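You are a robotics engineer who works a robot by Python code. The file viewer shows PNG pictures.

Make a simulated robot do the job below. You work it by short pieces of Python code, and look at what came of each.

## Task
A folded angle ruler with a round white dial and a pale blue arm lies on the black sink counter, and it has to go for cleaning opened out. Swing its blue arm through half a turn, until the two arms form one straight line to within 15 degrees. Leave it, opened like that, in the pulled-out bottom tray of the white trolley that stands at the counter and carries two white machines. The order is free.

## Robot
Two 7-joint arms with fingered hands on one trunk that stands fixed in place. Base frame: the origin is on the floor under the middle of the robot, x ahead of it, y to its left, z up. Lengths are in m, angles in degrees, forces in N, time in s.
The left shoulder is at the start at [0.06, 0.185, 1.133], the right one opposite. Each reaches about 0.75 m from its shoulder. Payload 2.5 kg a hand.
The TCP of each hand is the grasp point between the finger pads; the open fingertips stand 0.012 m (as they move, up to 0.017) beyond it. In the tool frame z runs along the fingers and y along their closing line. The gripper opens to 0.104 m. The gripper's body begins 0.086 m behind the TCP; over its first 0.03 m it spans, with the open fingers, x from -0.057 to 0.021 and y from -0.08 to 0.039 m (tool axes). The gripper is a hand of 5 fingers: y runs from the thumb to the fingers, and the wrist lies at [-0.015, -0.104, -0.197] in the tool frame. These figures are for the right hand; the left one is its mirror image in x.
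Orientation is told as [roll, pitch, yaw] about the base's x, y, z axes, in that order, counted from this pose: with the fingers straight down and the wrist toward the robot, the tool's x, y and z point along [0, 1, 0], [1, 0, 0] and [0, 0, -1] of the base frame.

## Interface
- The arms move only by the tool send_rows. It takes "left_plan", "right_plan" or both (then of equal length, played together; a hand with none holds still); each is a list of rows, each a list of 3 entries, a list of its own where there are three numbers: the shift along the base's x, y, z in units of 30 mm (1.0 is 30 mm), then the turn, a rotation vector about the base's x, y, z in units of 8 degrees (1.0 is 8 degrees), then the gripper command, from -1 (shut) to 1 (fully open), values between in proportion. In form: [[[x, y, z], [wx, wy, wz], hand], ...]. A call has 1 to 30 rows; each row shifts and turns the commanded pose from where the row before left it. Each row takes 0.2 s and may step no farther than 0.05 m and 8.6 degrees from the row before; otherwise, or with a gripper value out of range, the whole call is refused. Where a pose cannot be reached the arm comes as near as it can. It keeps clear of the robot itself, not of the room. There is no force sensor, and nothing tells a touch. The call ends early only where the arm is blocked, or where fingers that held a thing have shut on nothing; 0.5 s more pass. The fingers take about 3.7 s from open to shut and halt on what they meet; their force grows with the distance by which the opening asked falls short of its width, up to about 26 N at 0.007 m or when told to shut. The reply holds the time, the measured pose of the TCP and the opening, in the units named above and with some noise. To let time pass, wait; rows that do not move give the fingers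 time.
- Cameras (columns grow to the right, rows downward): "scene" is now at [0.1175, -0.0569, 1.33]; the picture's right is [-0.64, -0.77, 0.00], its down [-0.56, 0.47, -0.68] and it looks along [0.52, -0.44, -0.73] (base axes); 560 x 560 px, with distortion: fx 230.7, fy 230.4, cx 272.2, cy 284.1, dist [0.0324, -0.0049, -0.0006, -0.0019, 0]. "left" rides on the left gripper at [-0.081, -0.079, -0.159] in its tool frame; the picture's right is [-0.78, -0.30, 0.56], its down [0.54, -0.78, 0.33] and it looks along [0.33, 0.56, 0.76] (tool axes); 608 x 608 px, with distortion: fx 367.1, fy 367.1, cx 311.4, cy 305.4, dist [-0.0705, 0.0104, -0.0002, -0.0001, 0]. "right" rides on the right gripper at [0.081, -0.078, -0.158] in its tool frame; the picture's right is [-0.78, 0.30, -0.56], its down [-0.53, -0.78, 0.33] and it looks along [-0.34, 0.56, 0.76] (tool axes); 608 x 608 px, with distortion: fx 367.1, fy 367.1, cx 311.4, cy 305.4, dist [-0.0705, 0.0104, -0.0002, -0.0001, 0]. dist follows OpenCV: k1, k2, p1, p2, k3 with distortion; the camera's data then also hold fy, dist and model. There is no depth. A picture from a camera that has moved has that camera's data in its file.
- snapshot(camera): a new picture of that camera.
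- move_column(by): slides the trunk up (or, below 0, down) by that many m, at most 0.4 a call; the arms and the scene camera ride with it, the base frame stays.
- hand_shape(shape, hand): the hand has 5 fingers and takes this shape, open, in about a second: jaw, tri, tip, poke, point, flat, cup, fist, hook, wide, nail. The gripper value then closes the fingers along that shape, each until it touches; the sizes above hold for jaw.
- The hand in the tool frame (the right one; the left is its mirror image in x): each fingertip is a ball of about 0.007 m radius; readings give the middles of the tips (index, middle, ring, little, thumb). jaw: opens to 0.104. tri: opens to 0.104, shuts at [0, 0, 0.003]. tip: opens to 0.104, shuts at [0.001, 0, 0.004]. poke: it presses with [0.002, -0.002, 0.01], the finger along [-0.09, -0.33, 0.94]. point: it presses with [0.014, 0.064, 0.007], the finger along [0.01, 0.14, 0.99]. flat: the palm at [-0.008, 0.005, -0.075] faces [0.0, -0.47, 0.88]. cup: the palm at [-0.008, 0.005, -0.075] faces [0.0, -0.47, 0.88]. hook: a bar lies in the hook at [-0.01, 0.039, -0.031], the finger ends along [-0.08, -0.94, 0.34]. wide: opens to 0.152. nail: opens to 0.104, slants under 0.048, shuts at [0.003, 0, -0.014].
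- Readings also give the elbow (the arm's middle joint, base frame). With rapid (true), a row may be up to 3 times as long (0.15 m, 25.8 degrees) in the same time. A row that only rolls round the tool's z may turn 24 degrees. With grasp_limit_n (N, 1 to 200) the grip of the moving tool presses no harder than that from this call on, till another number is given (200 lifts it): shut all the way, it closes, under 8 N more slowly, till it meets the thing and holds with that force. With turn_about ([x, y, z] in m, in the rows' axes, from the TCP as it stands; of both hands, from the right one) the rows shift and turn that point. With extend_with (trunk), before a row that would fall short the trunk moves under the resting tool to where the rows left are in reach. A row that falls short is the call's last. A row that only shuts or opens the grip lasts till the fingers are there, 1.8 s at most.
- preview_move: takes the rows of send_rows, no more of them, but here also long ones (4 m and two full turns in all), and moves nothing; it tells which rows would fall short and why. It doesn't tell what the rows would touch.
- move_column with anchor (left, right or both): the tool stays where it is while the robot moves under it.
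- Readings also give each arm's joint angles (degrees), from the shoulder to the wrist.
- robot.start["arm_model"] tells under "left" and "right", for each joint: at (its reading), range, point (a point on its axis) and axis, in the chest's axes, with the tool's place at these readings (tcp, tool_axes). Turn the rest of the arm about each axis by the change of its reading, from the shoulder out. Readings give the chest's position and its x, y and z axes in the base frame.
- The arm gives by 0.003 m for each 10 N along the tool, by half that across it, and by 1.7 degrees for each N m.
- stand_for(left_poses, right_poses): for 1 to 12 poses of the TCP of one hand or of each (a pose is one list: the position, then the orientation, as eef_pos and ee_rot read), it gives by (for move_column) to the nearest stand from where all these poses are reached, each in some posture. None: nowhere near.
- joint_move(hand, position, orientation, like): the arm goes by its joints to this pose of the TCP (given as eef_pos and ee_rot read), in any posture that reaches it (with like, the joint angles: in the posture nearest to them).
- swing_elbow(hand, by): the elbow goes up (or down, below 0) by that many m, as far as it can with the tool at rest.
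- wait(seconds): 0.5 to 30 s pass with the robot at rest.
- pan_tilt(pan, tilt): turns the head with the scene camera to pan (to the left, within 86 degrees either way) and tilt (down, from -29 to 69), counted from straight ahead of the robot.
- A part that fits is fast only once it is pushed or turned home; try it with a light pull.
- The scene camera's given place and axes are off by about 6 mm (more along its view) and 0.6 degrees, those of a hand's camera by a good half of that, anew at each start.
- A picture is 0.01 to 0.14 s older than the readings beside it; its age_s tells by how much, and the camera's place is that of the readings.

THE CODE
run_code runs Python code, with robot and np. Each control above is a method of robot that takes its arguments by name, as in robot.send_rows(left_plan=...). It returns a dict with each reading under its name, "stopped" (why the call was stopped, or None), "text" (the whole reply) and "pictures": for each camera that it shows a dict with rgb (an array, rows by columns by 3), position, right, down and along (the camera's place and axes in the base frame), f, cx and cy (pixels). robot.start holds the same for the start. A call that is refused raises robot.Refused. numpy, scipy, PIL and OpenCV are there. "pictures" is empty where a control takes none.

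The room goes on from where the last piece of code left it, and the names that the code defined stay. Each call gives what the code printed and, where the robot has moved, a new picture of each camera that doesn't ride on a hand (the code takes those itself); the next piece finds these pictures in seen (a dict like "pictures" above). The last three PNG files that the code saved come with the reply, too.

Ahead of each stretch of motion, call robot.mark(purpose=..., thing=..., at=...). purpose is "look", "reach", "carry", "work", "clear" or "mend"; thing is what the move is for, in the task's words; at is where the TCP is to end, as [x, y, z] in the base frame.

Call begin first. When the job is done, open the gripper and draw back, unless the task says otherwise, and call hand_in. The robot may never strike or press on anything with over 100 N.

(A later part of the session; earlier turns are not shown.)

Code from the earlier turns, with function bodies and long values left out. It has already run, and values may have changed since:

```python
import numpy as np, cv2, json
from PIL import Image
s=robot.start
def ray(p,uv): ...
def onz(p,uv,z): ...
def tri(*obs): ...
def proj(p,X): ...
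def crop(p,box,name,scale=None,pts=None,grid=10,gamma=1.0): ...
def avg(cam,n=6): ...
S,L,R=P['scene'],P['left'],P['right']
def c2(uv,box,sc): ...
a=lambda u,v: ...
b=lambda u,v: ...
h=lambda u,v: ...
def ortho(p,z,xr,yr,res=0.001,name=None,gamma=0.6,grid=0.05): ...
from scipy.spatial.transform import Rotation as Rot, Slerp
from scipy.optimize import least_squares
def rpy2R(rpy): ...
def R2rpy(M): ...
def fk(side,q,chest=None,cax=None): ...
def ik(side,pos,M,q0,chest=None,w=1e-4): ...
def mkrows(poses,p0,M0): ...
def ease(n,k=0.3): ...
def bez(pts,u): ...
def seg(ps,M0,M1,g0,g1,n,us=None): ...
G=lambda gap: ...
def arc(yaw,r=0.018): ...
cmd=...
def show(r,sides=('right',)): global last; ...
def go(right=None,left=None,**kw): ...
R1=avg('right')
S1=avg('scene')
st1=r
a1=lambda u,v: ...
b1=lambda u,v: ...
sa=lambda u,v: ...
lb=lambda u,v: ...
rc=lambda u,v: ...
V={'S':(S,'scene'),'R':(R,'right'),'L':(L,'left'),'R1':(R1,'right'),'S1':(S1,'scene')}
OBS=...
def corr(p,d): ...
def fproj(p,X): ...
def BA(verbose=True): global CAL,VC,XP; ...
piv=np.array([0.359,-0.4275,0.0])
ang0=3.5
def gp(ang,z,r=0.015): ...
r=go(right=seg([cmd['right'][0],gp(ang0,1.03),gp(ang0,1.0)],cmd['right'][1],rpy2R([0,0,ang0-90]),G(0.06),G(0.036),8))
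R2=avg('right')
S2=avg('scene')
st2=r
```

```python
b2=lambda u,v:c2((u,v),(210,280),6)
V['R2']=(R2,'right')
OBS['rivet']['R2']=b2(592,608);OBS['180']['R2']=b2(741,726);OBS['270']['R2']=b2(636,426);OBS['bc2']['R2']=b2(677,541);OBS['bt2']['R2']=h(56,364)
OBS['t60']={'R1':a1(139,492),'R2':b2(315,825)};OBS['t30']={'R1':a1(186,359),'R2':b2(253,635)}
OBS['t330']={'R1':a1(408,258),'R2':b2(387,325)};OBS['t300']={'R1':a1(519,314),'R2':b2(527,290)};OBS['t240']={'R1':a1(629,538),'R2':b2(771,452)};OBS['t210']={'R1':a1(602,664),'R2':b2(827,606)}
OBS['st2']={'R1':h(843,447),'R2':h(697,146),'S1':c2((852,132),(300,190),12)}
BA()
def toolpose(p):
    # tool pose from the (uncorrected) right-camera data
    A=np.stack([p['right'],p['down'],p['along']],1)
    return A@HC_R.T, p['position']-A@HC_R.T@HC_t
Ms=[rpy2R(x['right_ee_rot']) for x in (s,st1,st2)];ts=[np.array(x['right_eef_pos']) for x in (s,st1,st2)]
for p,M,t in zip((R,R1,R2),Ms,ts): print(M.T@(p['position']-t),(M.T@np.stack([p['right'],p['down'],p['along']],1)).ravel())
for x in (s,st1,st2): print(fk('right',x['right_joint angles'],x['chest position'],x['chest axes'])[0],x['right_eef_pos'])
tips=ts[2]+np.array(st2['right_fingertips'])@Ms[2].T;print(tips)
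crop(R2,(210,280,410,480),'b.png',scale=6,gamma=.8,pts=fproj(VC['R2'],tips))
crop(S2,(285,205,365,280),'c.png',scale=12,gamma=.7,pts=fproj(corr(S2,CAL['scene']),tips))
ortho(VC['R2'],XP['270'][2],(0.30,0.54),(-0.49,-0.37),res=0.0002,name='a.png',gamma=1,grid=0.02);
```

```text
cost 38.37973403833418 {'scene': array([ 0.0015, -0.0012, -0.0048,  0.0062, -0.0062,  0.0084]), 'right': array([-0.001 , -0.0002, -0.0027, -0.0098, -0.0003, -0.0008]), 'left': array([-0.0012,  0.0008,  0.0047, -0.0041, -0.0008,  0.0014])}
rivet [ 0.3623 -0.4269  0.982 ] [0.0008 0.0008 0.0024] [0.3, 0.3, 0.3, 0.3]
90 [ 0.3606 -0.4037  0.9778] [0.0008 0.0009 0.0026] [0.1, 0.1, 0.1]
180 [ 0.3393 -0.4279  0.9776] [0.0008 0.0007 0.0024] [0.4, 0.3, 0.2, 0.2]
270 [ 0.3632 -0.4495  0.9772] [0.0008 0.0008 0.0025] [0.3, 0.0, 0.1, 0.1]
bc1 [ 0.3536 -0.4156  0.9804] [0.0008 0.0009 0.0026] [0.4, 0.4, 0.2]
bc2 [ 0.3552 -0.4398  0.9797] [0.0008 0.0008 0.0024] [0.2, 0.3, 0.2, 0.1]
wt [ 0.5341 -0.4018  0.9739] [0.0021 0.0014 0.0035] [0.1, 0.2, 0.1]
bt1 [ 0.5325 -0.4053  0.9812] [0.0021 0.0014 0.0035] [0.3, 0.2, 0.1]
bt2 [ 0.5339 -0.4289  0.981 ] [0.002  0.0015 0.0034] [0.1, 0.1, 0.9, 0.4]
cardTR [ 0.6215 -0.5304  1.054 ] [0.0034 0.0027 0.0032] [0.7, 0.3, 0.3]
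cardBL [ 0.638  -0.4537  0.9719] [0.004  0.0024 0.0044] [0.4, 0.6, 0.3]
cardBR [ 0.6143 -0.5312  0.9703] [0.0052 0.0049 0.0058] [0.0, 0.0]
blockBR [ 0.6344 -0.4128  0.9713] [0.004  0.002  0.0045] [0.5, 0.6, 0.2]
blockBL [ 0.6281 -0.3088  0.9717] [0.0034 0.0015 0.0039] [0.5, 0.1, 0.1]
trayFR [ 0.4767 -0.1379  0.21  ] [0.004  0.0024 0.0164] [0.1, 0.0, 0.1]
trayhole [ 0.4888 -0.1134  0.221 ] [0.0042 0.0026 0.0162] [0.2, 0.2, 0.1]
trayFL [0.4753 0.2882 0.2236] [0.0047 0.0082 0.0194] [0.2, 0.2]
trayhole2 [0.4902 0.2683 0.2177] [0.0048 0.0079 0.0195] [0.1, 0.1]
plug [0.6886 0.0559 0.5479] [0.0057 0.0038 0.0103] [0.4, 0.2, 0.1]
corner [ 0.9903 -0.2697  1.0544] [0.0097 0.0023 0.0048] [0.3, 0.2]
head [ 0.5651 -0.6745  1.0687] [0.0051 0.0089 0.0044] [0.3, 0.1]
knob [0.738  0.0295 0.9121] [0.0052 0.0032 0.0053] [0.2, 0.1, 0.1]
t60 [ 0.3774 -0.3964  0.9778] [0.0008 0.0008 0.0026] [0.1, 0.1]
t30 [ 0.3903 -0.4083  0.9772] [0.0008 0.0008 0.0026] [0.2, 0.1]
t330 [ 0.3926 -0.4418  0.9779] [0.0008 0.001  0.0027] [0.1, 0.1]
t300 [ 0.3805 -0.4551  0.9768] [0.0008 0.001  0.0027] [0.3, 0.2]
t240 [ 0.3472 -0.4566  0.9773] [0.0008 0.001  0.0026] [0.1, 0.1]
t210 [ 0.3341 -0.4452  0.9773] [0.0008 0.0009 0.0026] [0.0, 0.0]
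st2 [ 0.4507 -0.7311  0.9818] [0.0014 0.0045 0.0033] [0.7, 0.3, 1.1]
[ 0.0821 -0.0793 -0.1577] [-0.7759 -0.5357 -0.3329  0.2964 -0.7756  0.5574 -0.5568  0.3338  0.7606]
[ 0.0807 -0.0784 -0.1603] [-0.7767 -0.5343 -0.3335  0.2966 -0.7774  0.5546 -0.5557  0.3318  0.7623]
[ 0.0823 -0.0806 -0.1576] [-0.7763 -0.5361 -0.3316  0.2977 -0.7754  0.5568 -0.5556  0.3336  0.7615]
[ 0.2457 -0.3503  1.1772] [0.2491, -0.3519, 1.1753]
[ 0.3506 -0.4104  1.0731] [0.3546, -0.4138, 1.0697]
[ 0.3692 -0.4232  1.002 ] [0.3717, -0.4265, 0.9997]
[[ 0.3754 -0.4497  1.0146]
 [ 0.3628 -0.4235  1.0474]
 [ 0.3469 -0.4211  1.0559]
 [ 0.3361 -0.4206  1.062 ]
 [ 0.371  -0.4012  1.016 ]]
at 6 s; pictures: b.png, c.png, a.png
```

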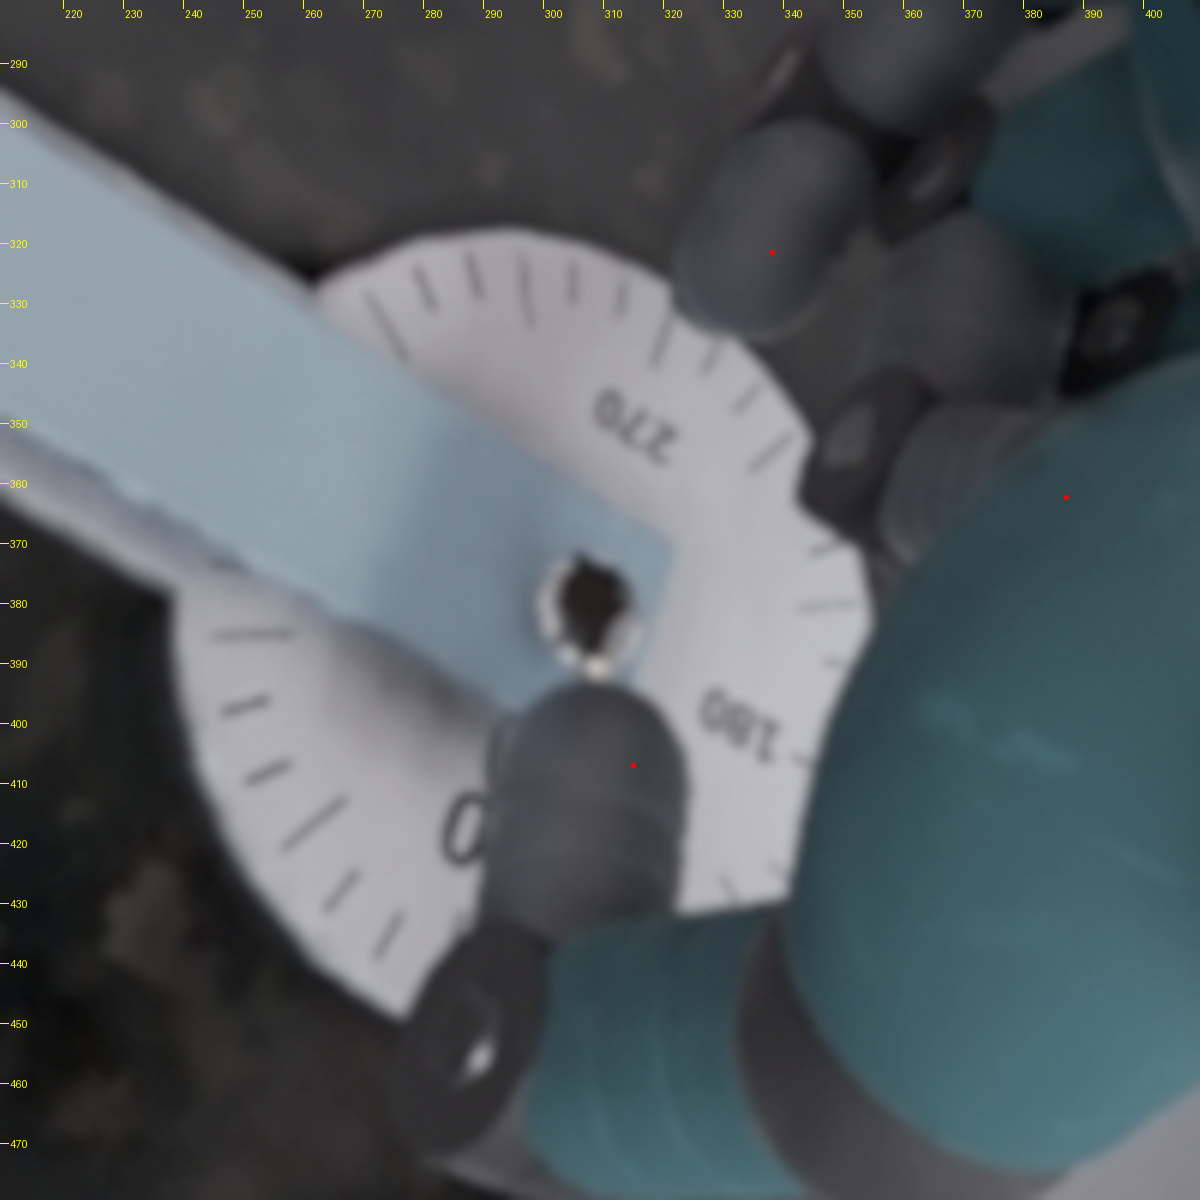

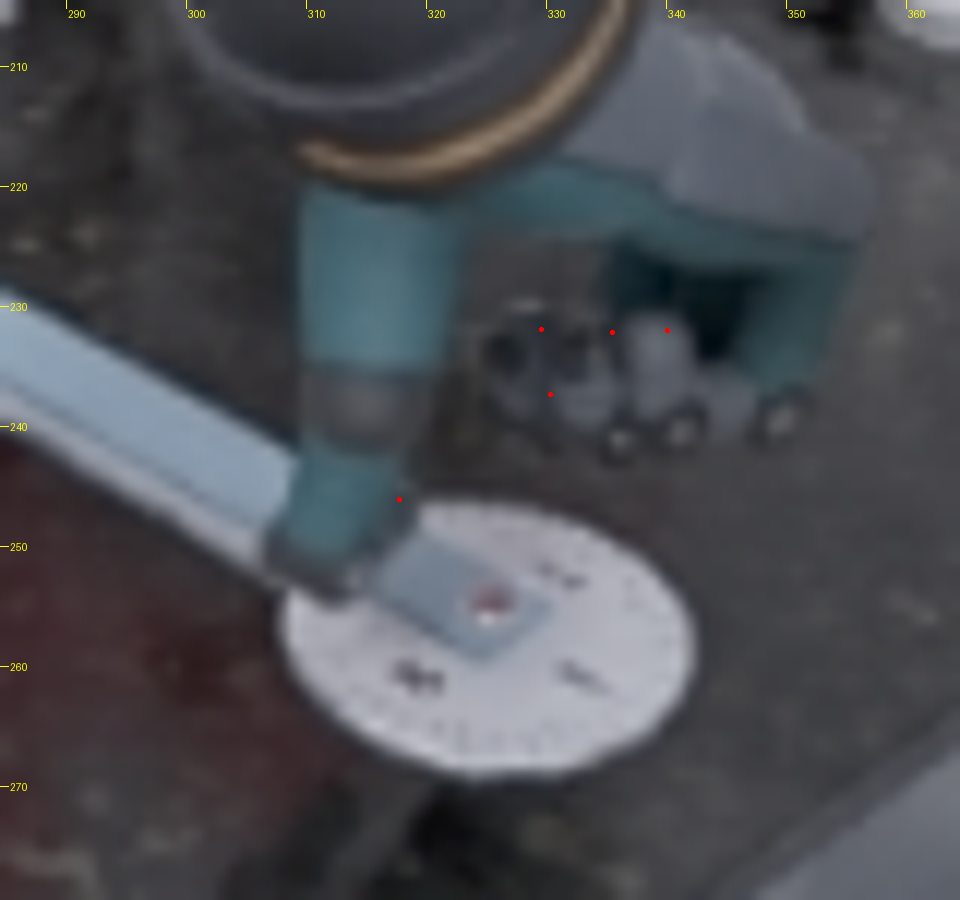

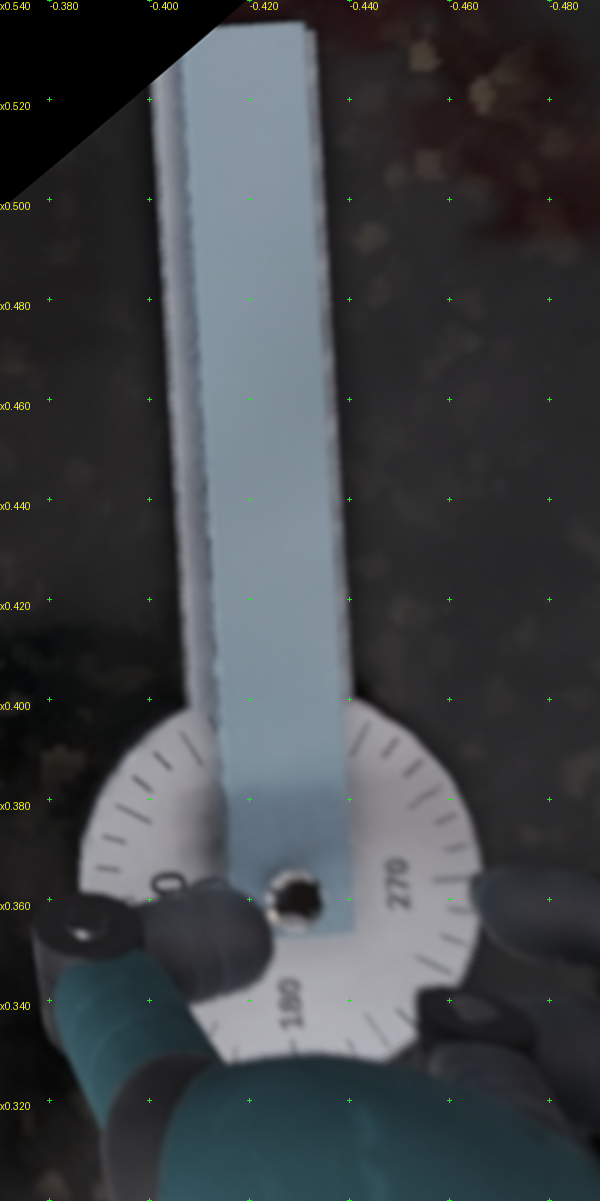

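```python
print([robot.snapshot(camera='right')['pictures']['right']['position'] for _ in range(4)])
HC_t=np.array([0.081,-0.0785,-0.1585])
HC_R=Rot.from_matrix(np.array([[-0.7763,-0.5354,-0.3327],[0.2969,-0.7761,0.5563],[-0.556,0.3331,0.7615]])).as_matrix()
M,t=toolpose(R2);print(t,R2rpy(M))
piv=np.array([0.3622,-0.4268,0]);ang0=3.2
r=go(right=seg([cmd['right'][0],gp(ang0,0.988,0.003)+[0,-.001,0],gp(ang0,0.977,0.003)+[0,-.001,0]],cmd['right'][1],rpy2R([0,0,ang0-90]),G(0.036),G(0.036),5))
R3=avg('right');st3=r
M,t=toolpose(R3);print(t,R2rpy(M))
pp=fproj(corr(R3,CAL['right']),np.array([XP[k] for k in ['rivet','90','180','270','bc1','bc2','t60','t30','t330','t300']]))
crop(R3,(220,270,420,470),'b.png',scale=6,gamma=.8,pts=pp)
```

```text
[array([ 0.4496, -0.3408,  1.1569]), array([ 0.4496, -0.3408,  1.1569]), array([ 0.4496, -0.3408,  1.1569]), array([ 0.4496, -0.3408,  1.1569])]
[ 0.373  -0.4244  0.9988] [ -0.2671  -0.0122 -86.3331]
t 7.6 stopped None chest [0.0036, -0.0022, 1.1338]
["right joints allow a turn about the tool's z of: [110.0, -180.0]"]
right [0.3628, -0.4284, 0.9766] [-0.3, 0.1, -86.9] gap 0.0365 | cmd [ 0.3652 -0.4276  0.977 ] [  0.    0.  -86.8]
  q [-18.2, 115.0, 13.0, 115.6, 76.4, -92.5, 120.5] elbow [0.115, -0.4279, 1.2406] tips [[0.0016, 0.0253, -0.014], [-0.0095, -0.0038, -0.0472], [-0.0257, -0.0067, -0.0546], [-0.0364, -0.0081, -0.0604], [0.0007, -0.0265, -0.0147]]
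[ 0.3633 -0.4277  0.9772] [ -0.3782   0.0542 -86.9068]
at 8 s; pictures: scene, b.png
```

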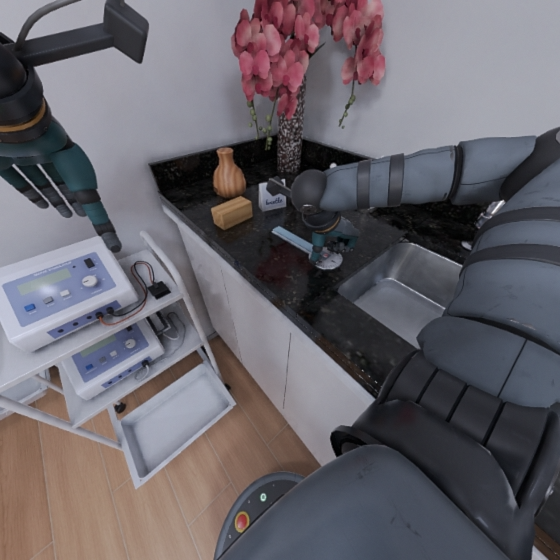

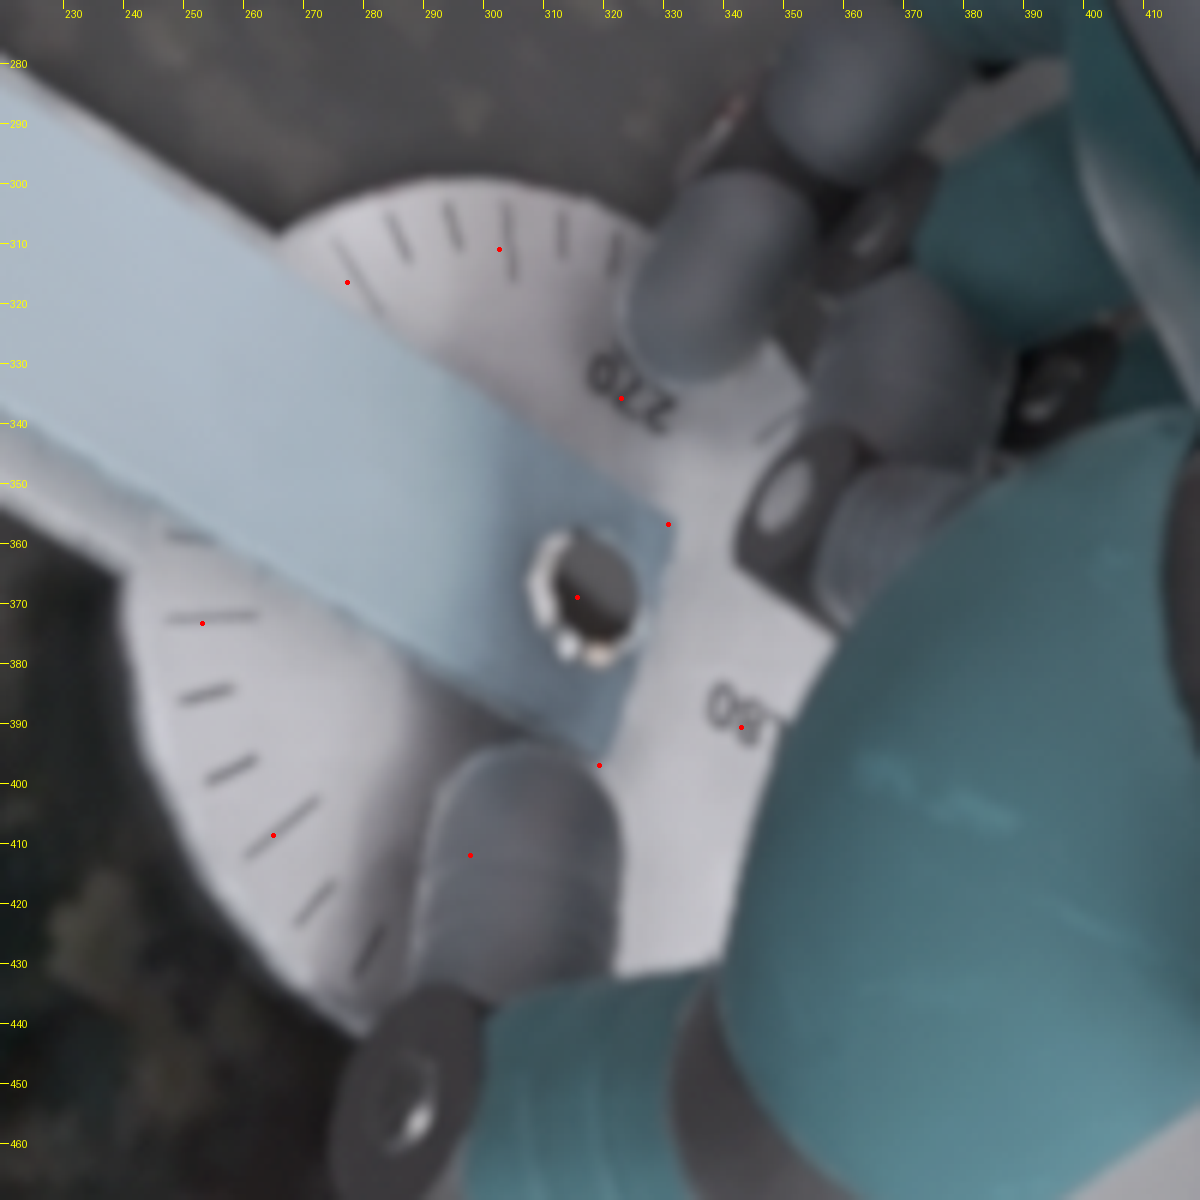

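```python
def gray(p):
    g=cv2.cvtColor(p['rgb'],cv2.COLOR_RGB2GRAY).astype(np.float32);g=np.log(g+10);g=g-cv2.GaussianBlur(g,(0,0),6)
    return np.clip(128+g*300,0,255).astype(np.uint8)
HM=np.full((608,608),255,np.uint8)
cv2.fillPoly(HM,[np.array([[608,360],[470,230],[400,220],[350,245],[310,310],[315,345],[335,360],[330,385],[285,385],[265,470],[330,500],[430,490],[500,560],[500,608],[608,608]])],0)
def track(pa,pb,ca,z=0.9755):
    ga,gb=gray(pa),gray(pb)
    f=cv2.goodFeaturesToTrack(ga,250,0.02,8,mask=HM)
    g,st,er=cv2.calcOpticalFlowPyrLK(ga,gb,f,None,winSize=(15,15),maxLevel=3)
    ok=st.ravel()==1;f=f[ok,0];g=g[ok,0]
    X=np.array([onz(ca,u,z) for u in f]);k=(X[:,1]>-0.68)&(X[:,0]>0.3);X=X[k];g=g[k]
    r=least_squares(lambda d:(fproj(corr(ca,d),X)-g).ravel(),np.zeros(6),loss='soft_l1',f_scale=1,x_scale=.001)
    r=least_squares(lambda d:(fproj(corr(ca,d),X)-g).ravel(),r.x,loss='cauchy',f_scale=.25,x_scale=.001)
    cb=corr(ca,r.x);cb['rgb']=pb['rgb']
    (Ma,ta),(Mb,tb)=toolpose(ca),toolpose(cb)
    print('n',len(X),'med',np.median(abs(r.fun)).round(2),'dTCP mm',((tb-ta)*1000).round(2),'drot',np.degrees(Rot.from_matrix(Mb@Ma.T).as_rotvec()).round(2))
    return cb
C3=corr(R3,CAL['right'])
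def shift(d,n,g=None,**kw):
    c=cmd['right'];return go(right=seg([c[0],c[0]+np.array(d)],c[1],c[1],c[2],c[2] if g is None else g,n),**kw)
r=shift([0.001,0,-0.006],3)
R4=avg('right');st4=r;C4=track(R3,R4,C3);print(toolpose(R4)[1])
crop(R4,(220,270,420,470),'b.png',scale=6,gamma=.8)
```

```text
t 8.5 stopped None chest [0.0031, -0.002, 1.1339]
["right joints allow a turn about the tool's z of: [110.0, -180.0]"]
right [0.3636, -0.4275, 0.9723] [-0.2, -0.2, -86.8] gap 0.0366 | cmd [ 0.3662 -0.4276  0.971 ] [  0.    0.  -86.8]
  q [-19.4, 115.1, 13.2, 115.8, 75.9, -91.8, 121.4] elbow [0.12, -0.4254, 1.2418] tips [[0.0016, 0.0253, -0.014], [-0.0095, -0.0038, -0.0472], [-0.0257, -0.0067, -0.0546], [-0.0364, -0.0081, -0.0604], [0.0007, -0.0265, -0.0147]]
n 42 med 0.11 dTCP mm [ 0.6   0.99 -4.73] drot [-0.18 -0.1   0.05]
[ 0.3643 -0.4277  0.9736]
at 8 s; pictures: scene, b.png
```

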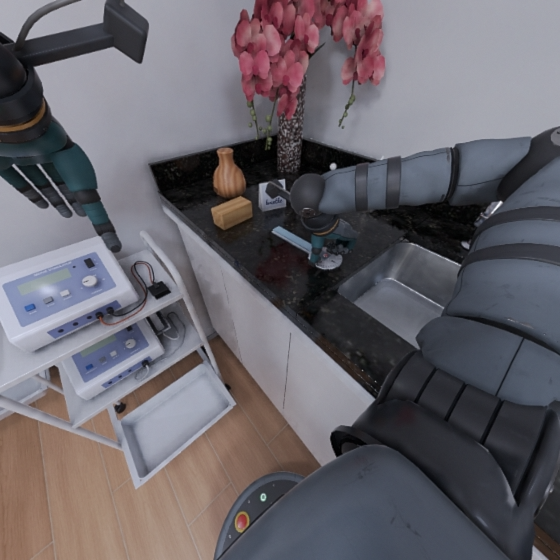

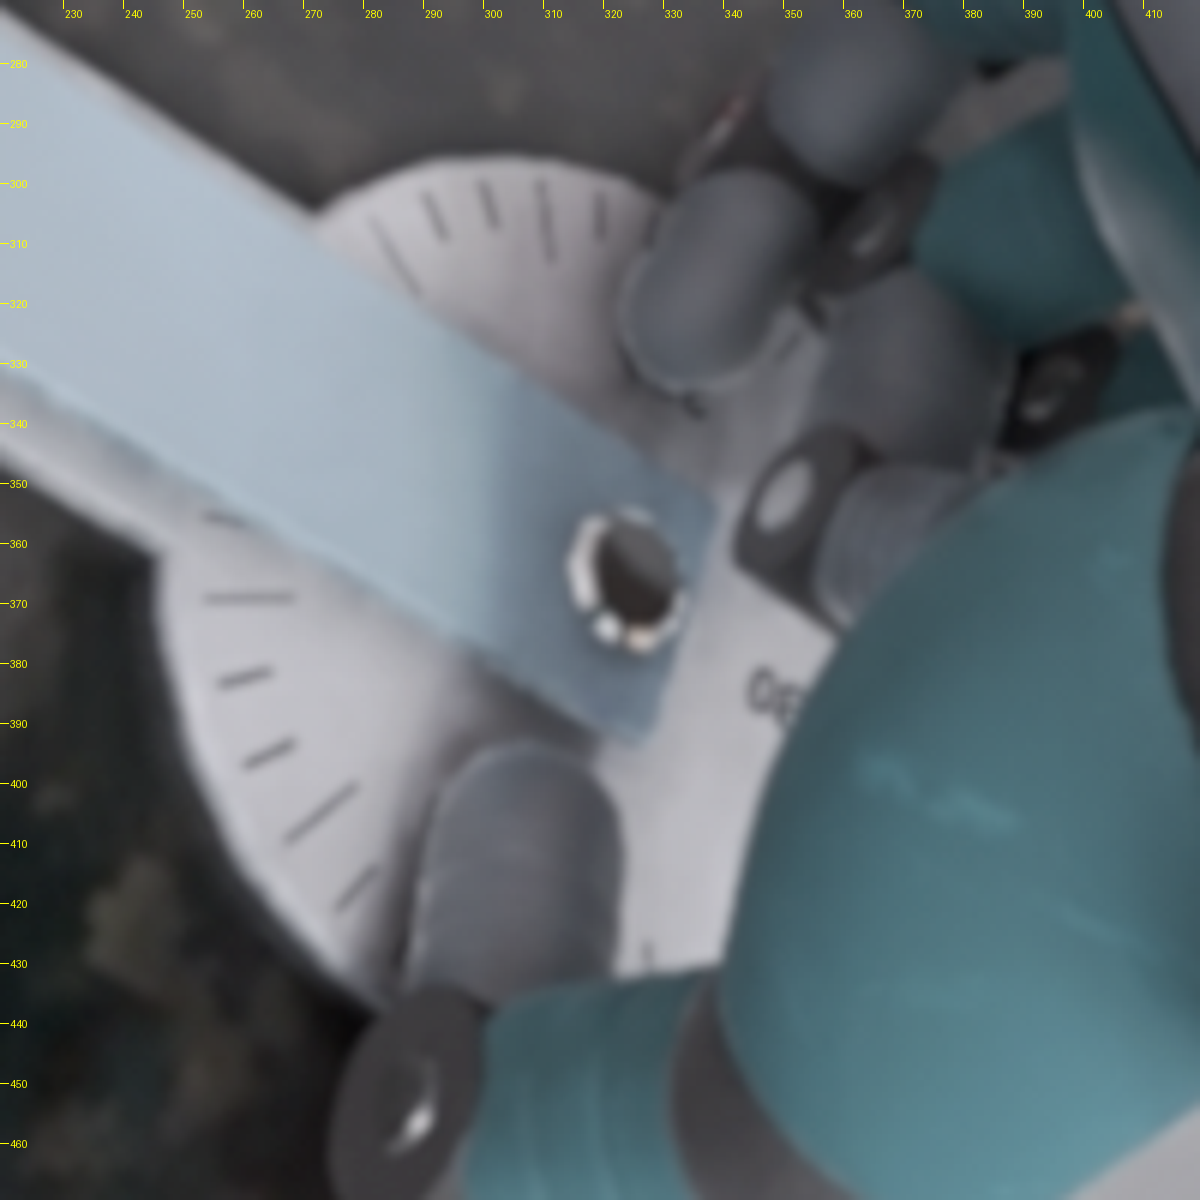

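```python
r=shift([0,0,-0.002],1)
R5=avg('right');st5=r;C5=track(R4,R5,C4);print(toolpose(R5)[1])
crop(R5,(220,270,420,470),'b.png',scale=6,gamma=.8)
```

```text
t 8.8 stopped None chest [0.0029, -0.0018, 1.1339]
["right joints allow a turn about the tool's z of: [110.0, -180.0]"]
right [0.3637, -0.4276, 0.9722] [-0.1, -0.3, -86.8] gap 0.0364 | cmd [ 0.3662 -0.4276  0.969 ] [  0.    0.  -86.8]
  q [-19.5, 115.1, 13.2, 115.8, 75.8, -91.8, 121.5] elbow [0.12, -0.4254, 1.2418] tips [[0.0016, 0.0253, -0.014], [-0.0095, -0.0038, -0.0472], [-0.0257, -0.0067, -0.0546], [-0.0364, -0.0081, -0.0604], [0.0007, -0.0265, -0.0147]]
n 46 med 0.04 dTCP mm [ 0.16  0.01 -0.06] drot [-0.06 -0.1  -0.02]
[ 0.3644 -0.4278  0.9734]
at 9 s; pictures: scene, b.png
```

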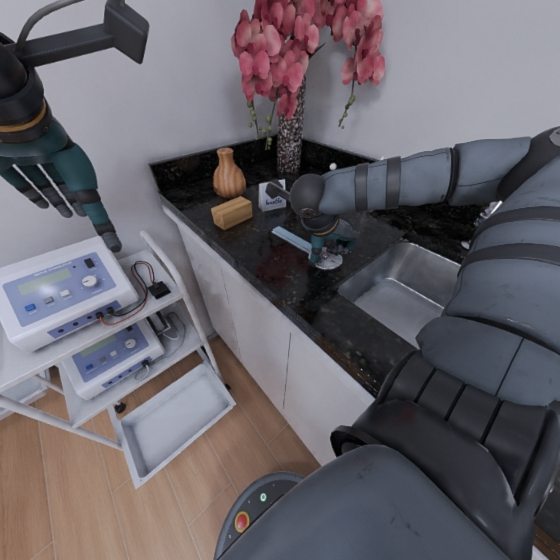

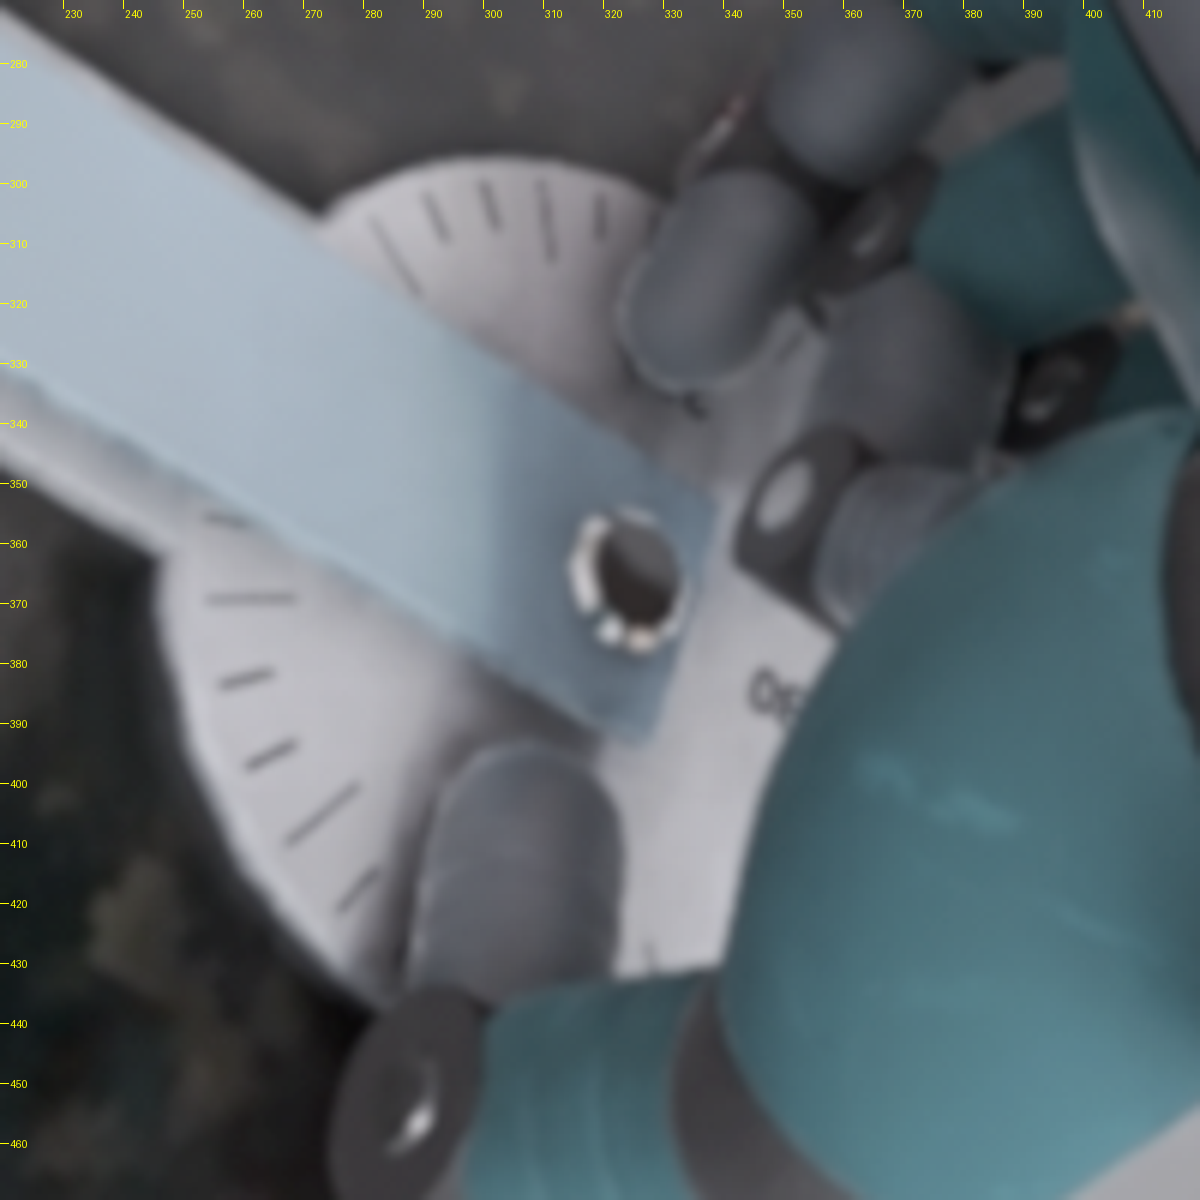

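```python
c=cmd['right']
pz=c[0]+[0,0,0.0015]
r=go(right=[(pz,c[1],-1),(pz,c[1],-1)],grasp_limit_n=8)
R6=avg('right');st6=r;C6=track(R5,R6,C5);print(toolpose(R6)[1])
crop(R6,(220,270,420,470),'b.png',scale=6,gamma=.8)
Image.fromarray(R6['rgb']).resize((1216,1216),Image.LANCZOS).save('a.png')
```

```text
t 9.7 stopped None chest [0.0035, -0.0021, 1.1338]
["right joints allow a turn about the tool's z of: [110.0, -180.0]"]
right [0.3645, -0.4255, 0.9717] [-0.3, -0.2, -86.8] gap 0.0242 | cmd [ 0.3662 -0.4276  0.9705] [  0.    0.  -86.8]
  q [-19.5, 115.2, 13.2, 115.7, 76.0, -91.8, 121.4] elbow [0.1177, -0.4275, 1.2407] tips [[0.0029, 0.0162, -0.0138], [-0.0095, -0.0038, -0.0472], [-0.0257, -0.0067, -0.0546], [-0.0364, -0.0081, -0.0604], [0.0019, -0.0196, -0.0155]]
n 45 med 0.14 dTCP mm [0.57 0.1  0.04] drot [ 0.14  0.15 -0.  ]
[ 0.3649 -0.426   0.9715]
at 10 s; pictures: scene, b.png, a.png
```

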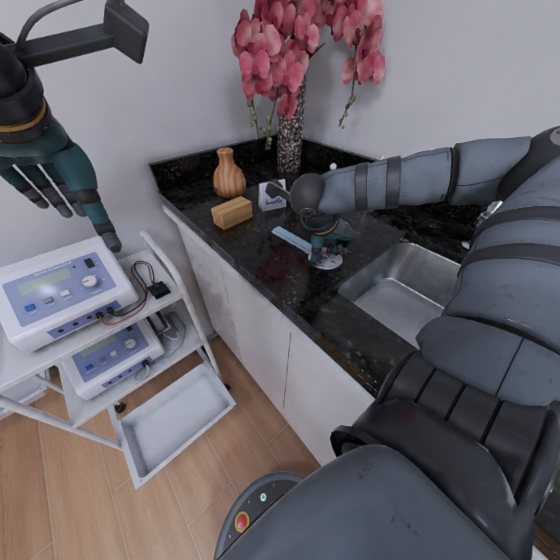

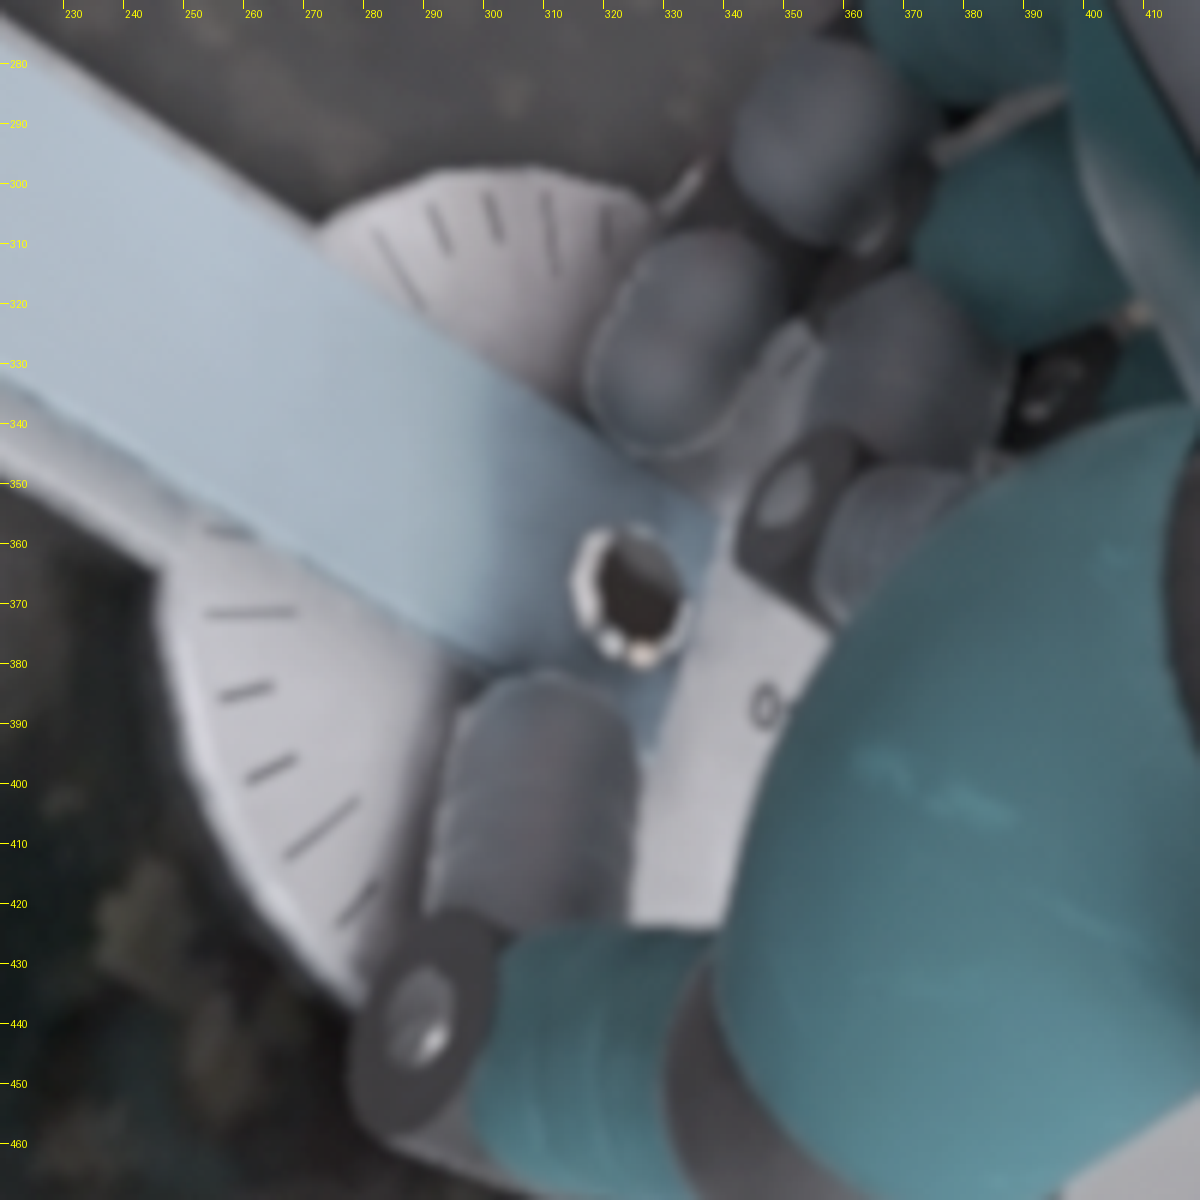

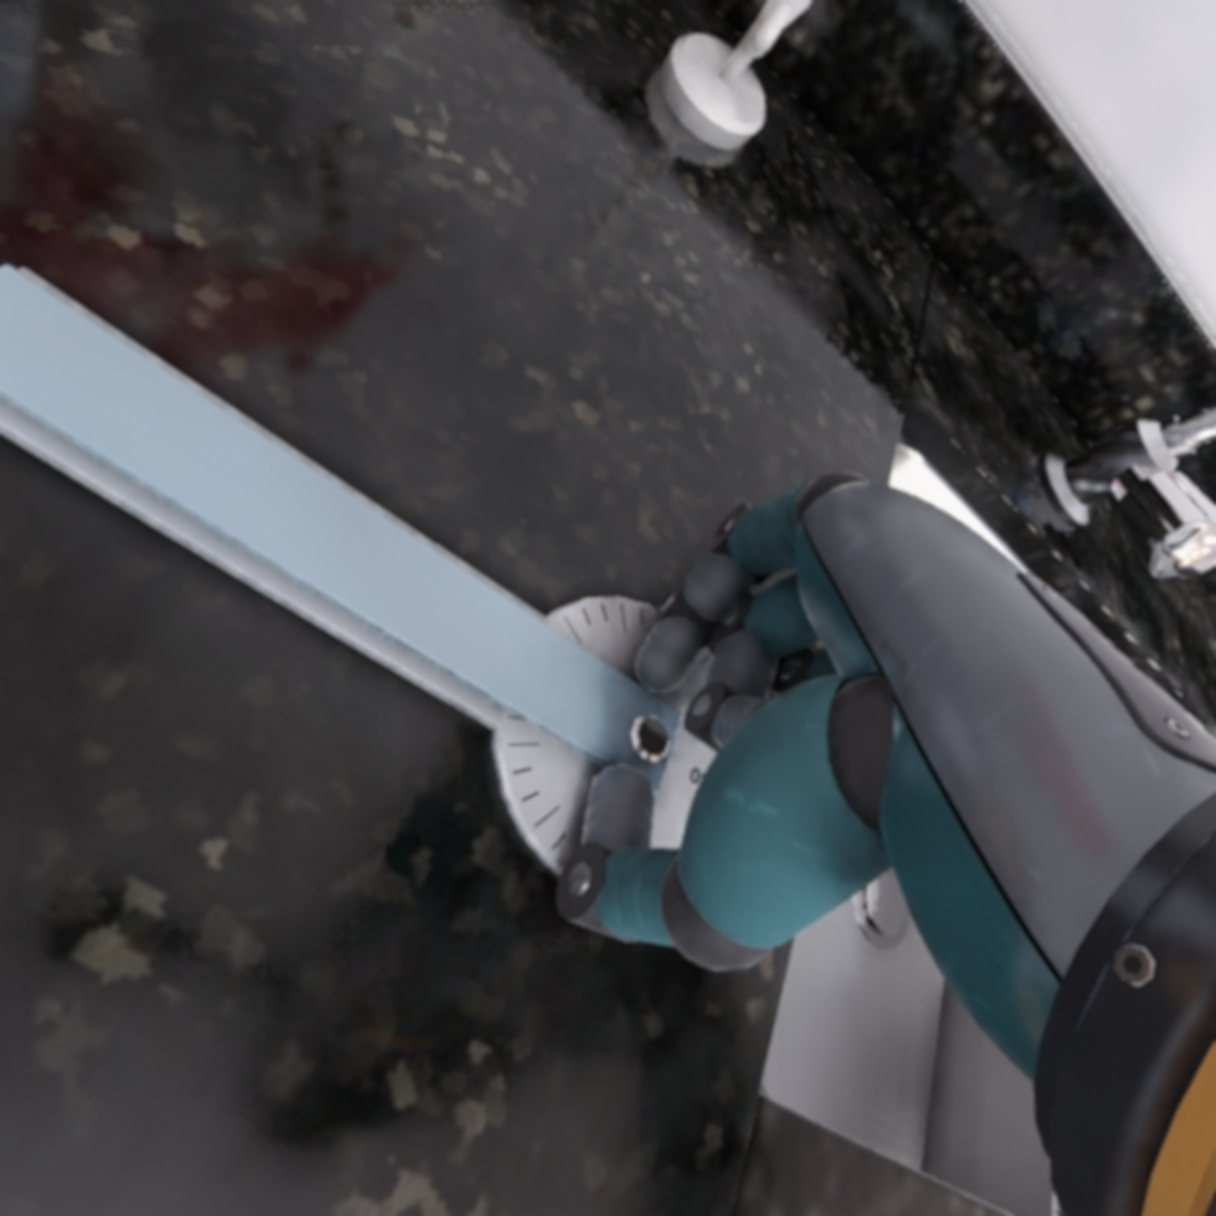

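```python
b3=lambda u,v:c2((u,v),(220,270),6)
M6,t6=toolpose(C6);pv=onz(C6,b3(631,598),0.982);off=pv-t6;off[2]=0;print(pv,t6,off)
PV=cmd['right'][0]+off   # pivot in commanded coordinates
def swing(deg,n,z):
    c=cmd['right'];out=[]
    for u in ease(n):
        Q=Rot.from_euler('z',deg*u,degrees=True).as_matrix();p=PV+Q@(c[0]-PV);p[2]=z;out.append((p,Q@c[1],-1))
    return out
robot.mark(purpose='work',thing='blue arm of the angle ruler',at=[0.36,-0.427,0.972])
c=cmd['right']
r=go(right=[(np.r_[c[0][:2],0.969],c[1],-1)]+swing(25,6,0.969),grasp_limit_n=12)
R7=avg('right');S7=avg('scene');st7=r
crop(R7,(220,270,420,470),'b.png',scale=6,gamma=.8)
Image.fromarray(R7['rgb']).resize((1216,1216),Image.LANCZOS).save('a.png')
```

```text
[ 0.3613 -0.4262  0.982 ] [ 0.3654 -0.4233  0.9736] [-0.0041 -0.0029  0.    ]
t 11.4 stopped None chest [0.003, -0.0018, 1.1338]
["right joints allow a turn about the tool's z of: [130.0, -160.0]"]
right [0.3625, -0.4257, 0.9713] [0.1, -0.5, -62.0] gap 0.0215 | cmd [ 0.3646 -0.4262  0.969 ] [  0.    0.  -61.8]
  q [10.9, 104.3, -11.1, 123.6, 64.1, -85.1, 96.3] elbow [0.0678, -0.4477, 1.1997] tips [[0.0024, 0.0185, -0.0155], [-0.0087, -0.0036, -0.0526], [-0.0248, -0.0066, -0.0602], [-0.0367, -0.0069, -0.0658], [0.0027, -0.0163, -0.0159]]
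at 11 s; pictures: scene, b.png, a.png
```

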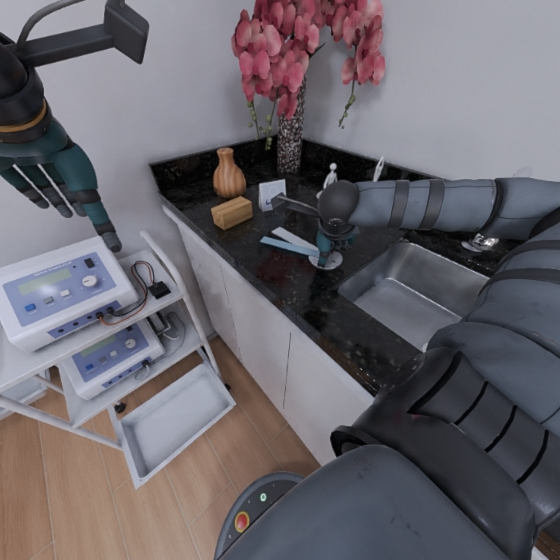

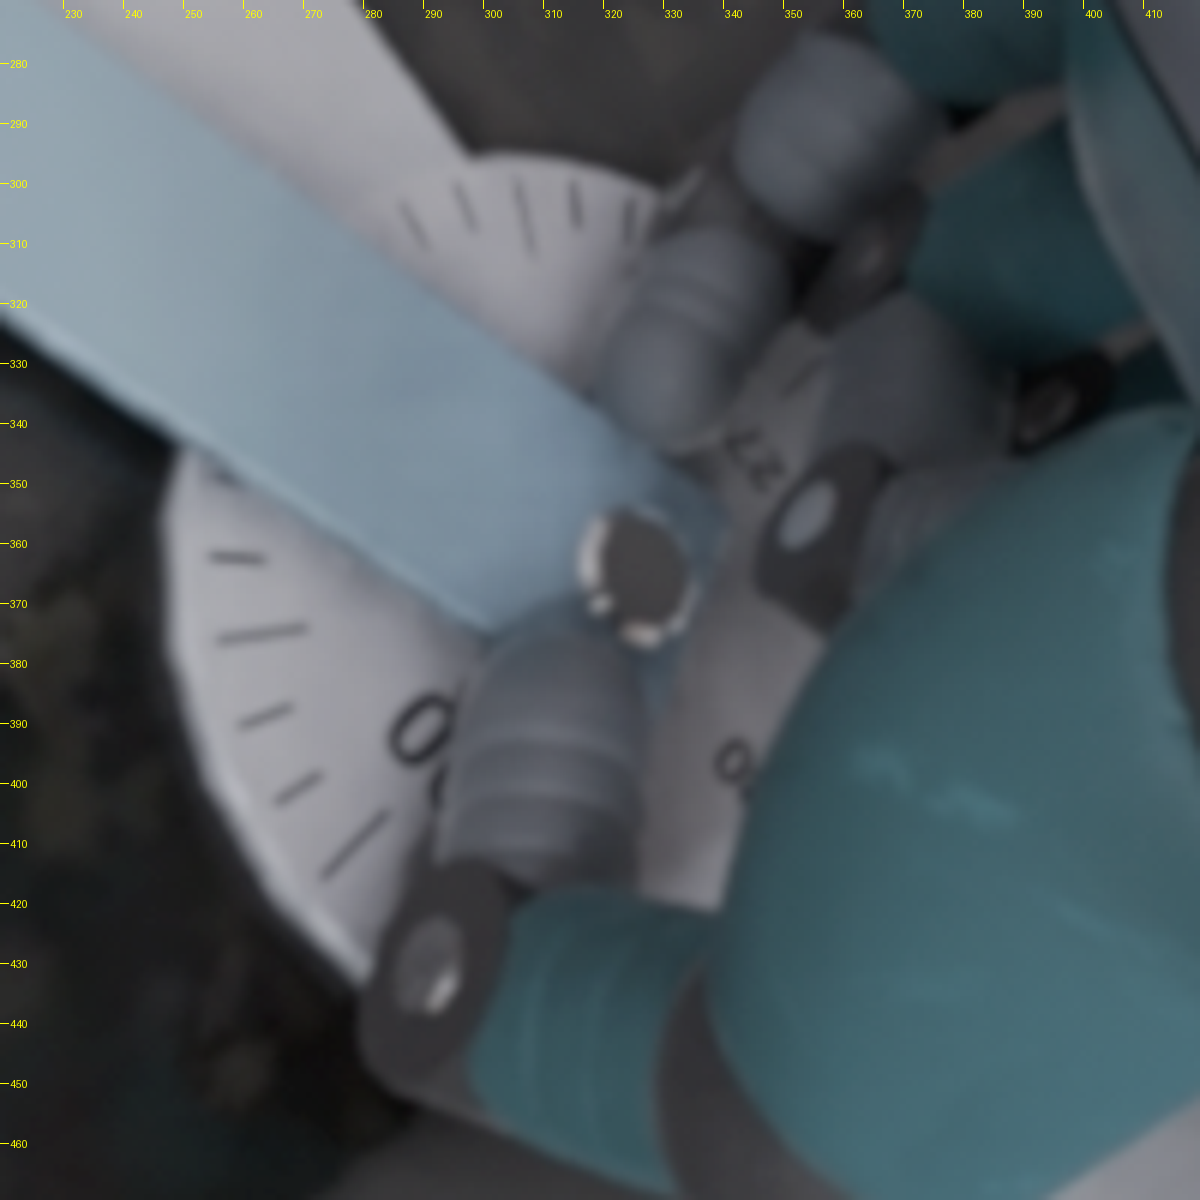

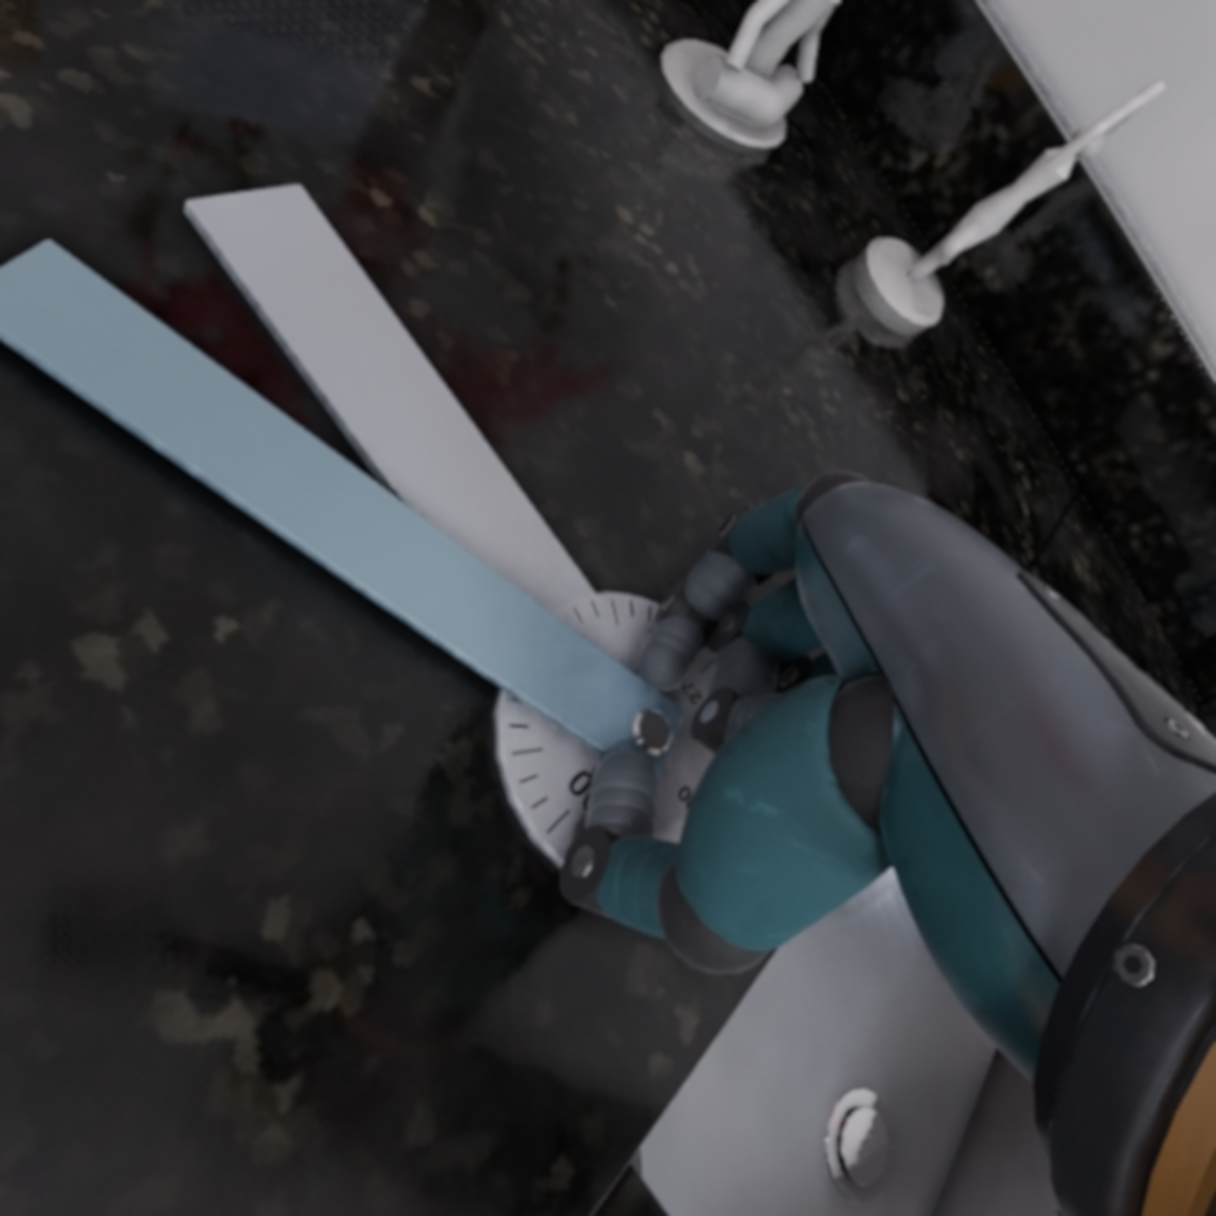

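```python
r=go(right=swing(95,17,0.969))
R8=avg('right');S8=avg('scene');st8=r
Image.fromarray(R8['rgb']).resize((1216,1216),Image.LANCZOS).save('a.png')
ortho(corr(R8,CAL['right']),0.979,(0.15,0.57),(-0.55,-0.22),res=0.0005,name='b.png',gamma=.8);
```

```text
t 15.1 stopped None chest [0.0029, -0.0019, 1.1339]
["right joints allow a turn about the tool's z of: [230.0, -70.0]"]
right [0.3558, -0.4266, 0.9709] [-0.2, -0.4, 32.9] gap 0.0215 | cmd [ 0.3576 -0.4285  0.969 ] [ 0.   0.  33.2]
  q [51.9, 106.4, -54.8, 97.6, 126.0, -58.8, -47.1] elbow [0.0174, -0.4506, 1.181] tips [[0.0024, 0.0185, -0.0155], [-0.0087, -0.0036, -0.0526], [-0.0248, -0.0066, -0.0602], [-0.0367, -0.0071, -0.0657], [0.0027, -0.0163, -0.0159]]
at 15 s; pictures: scene, a.png, b.png
```

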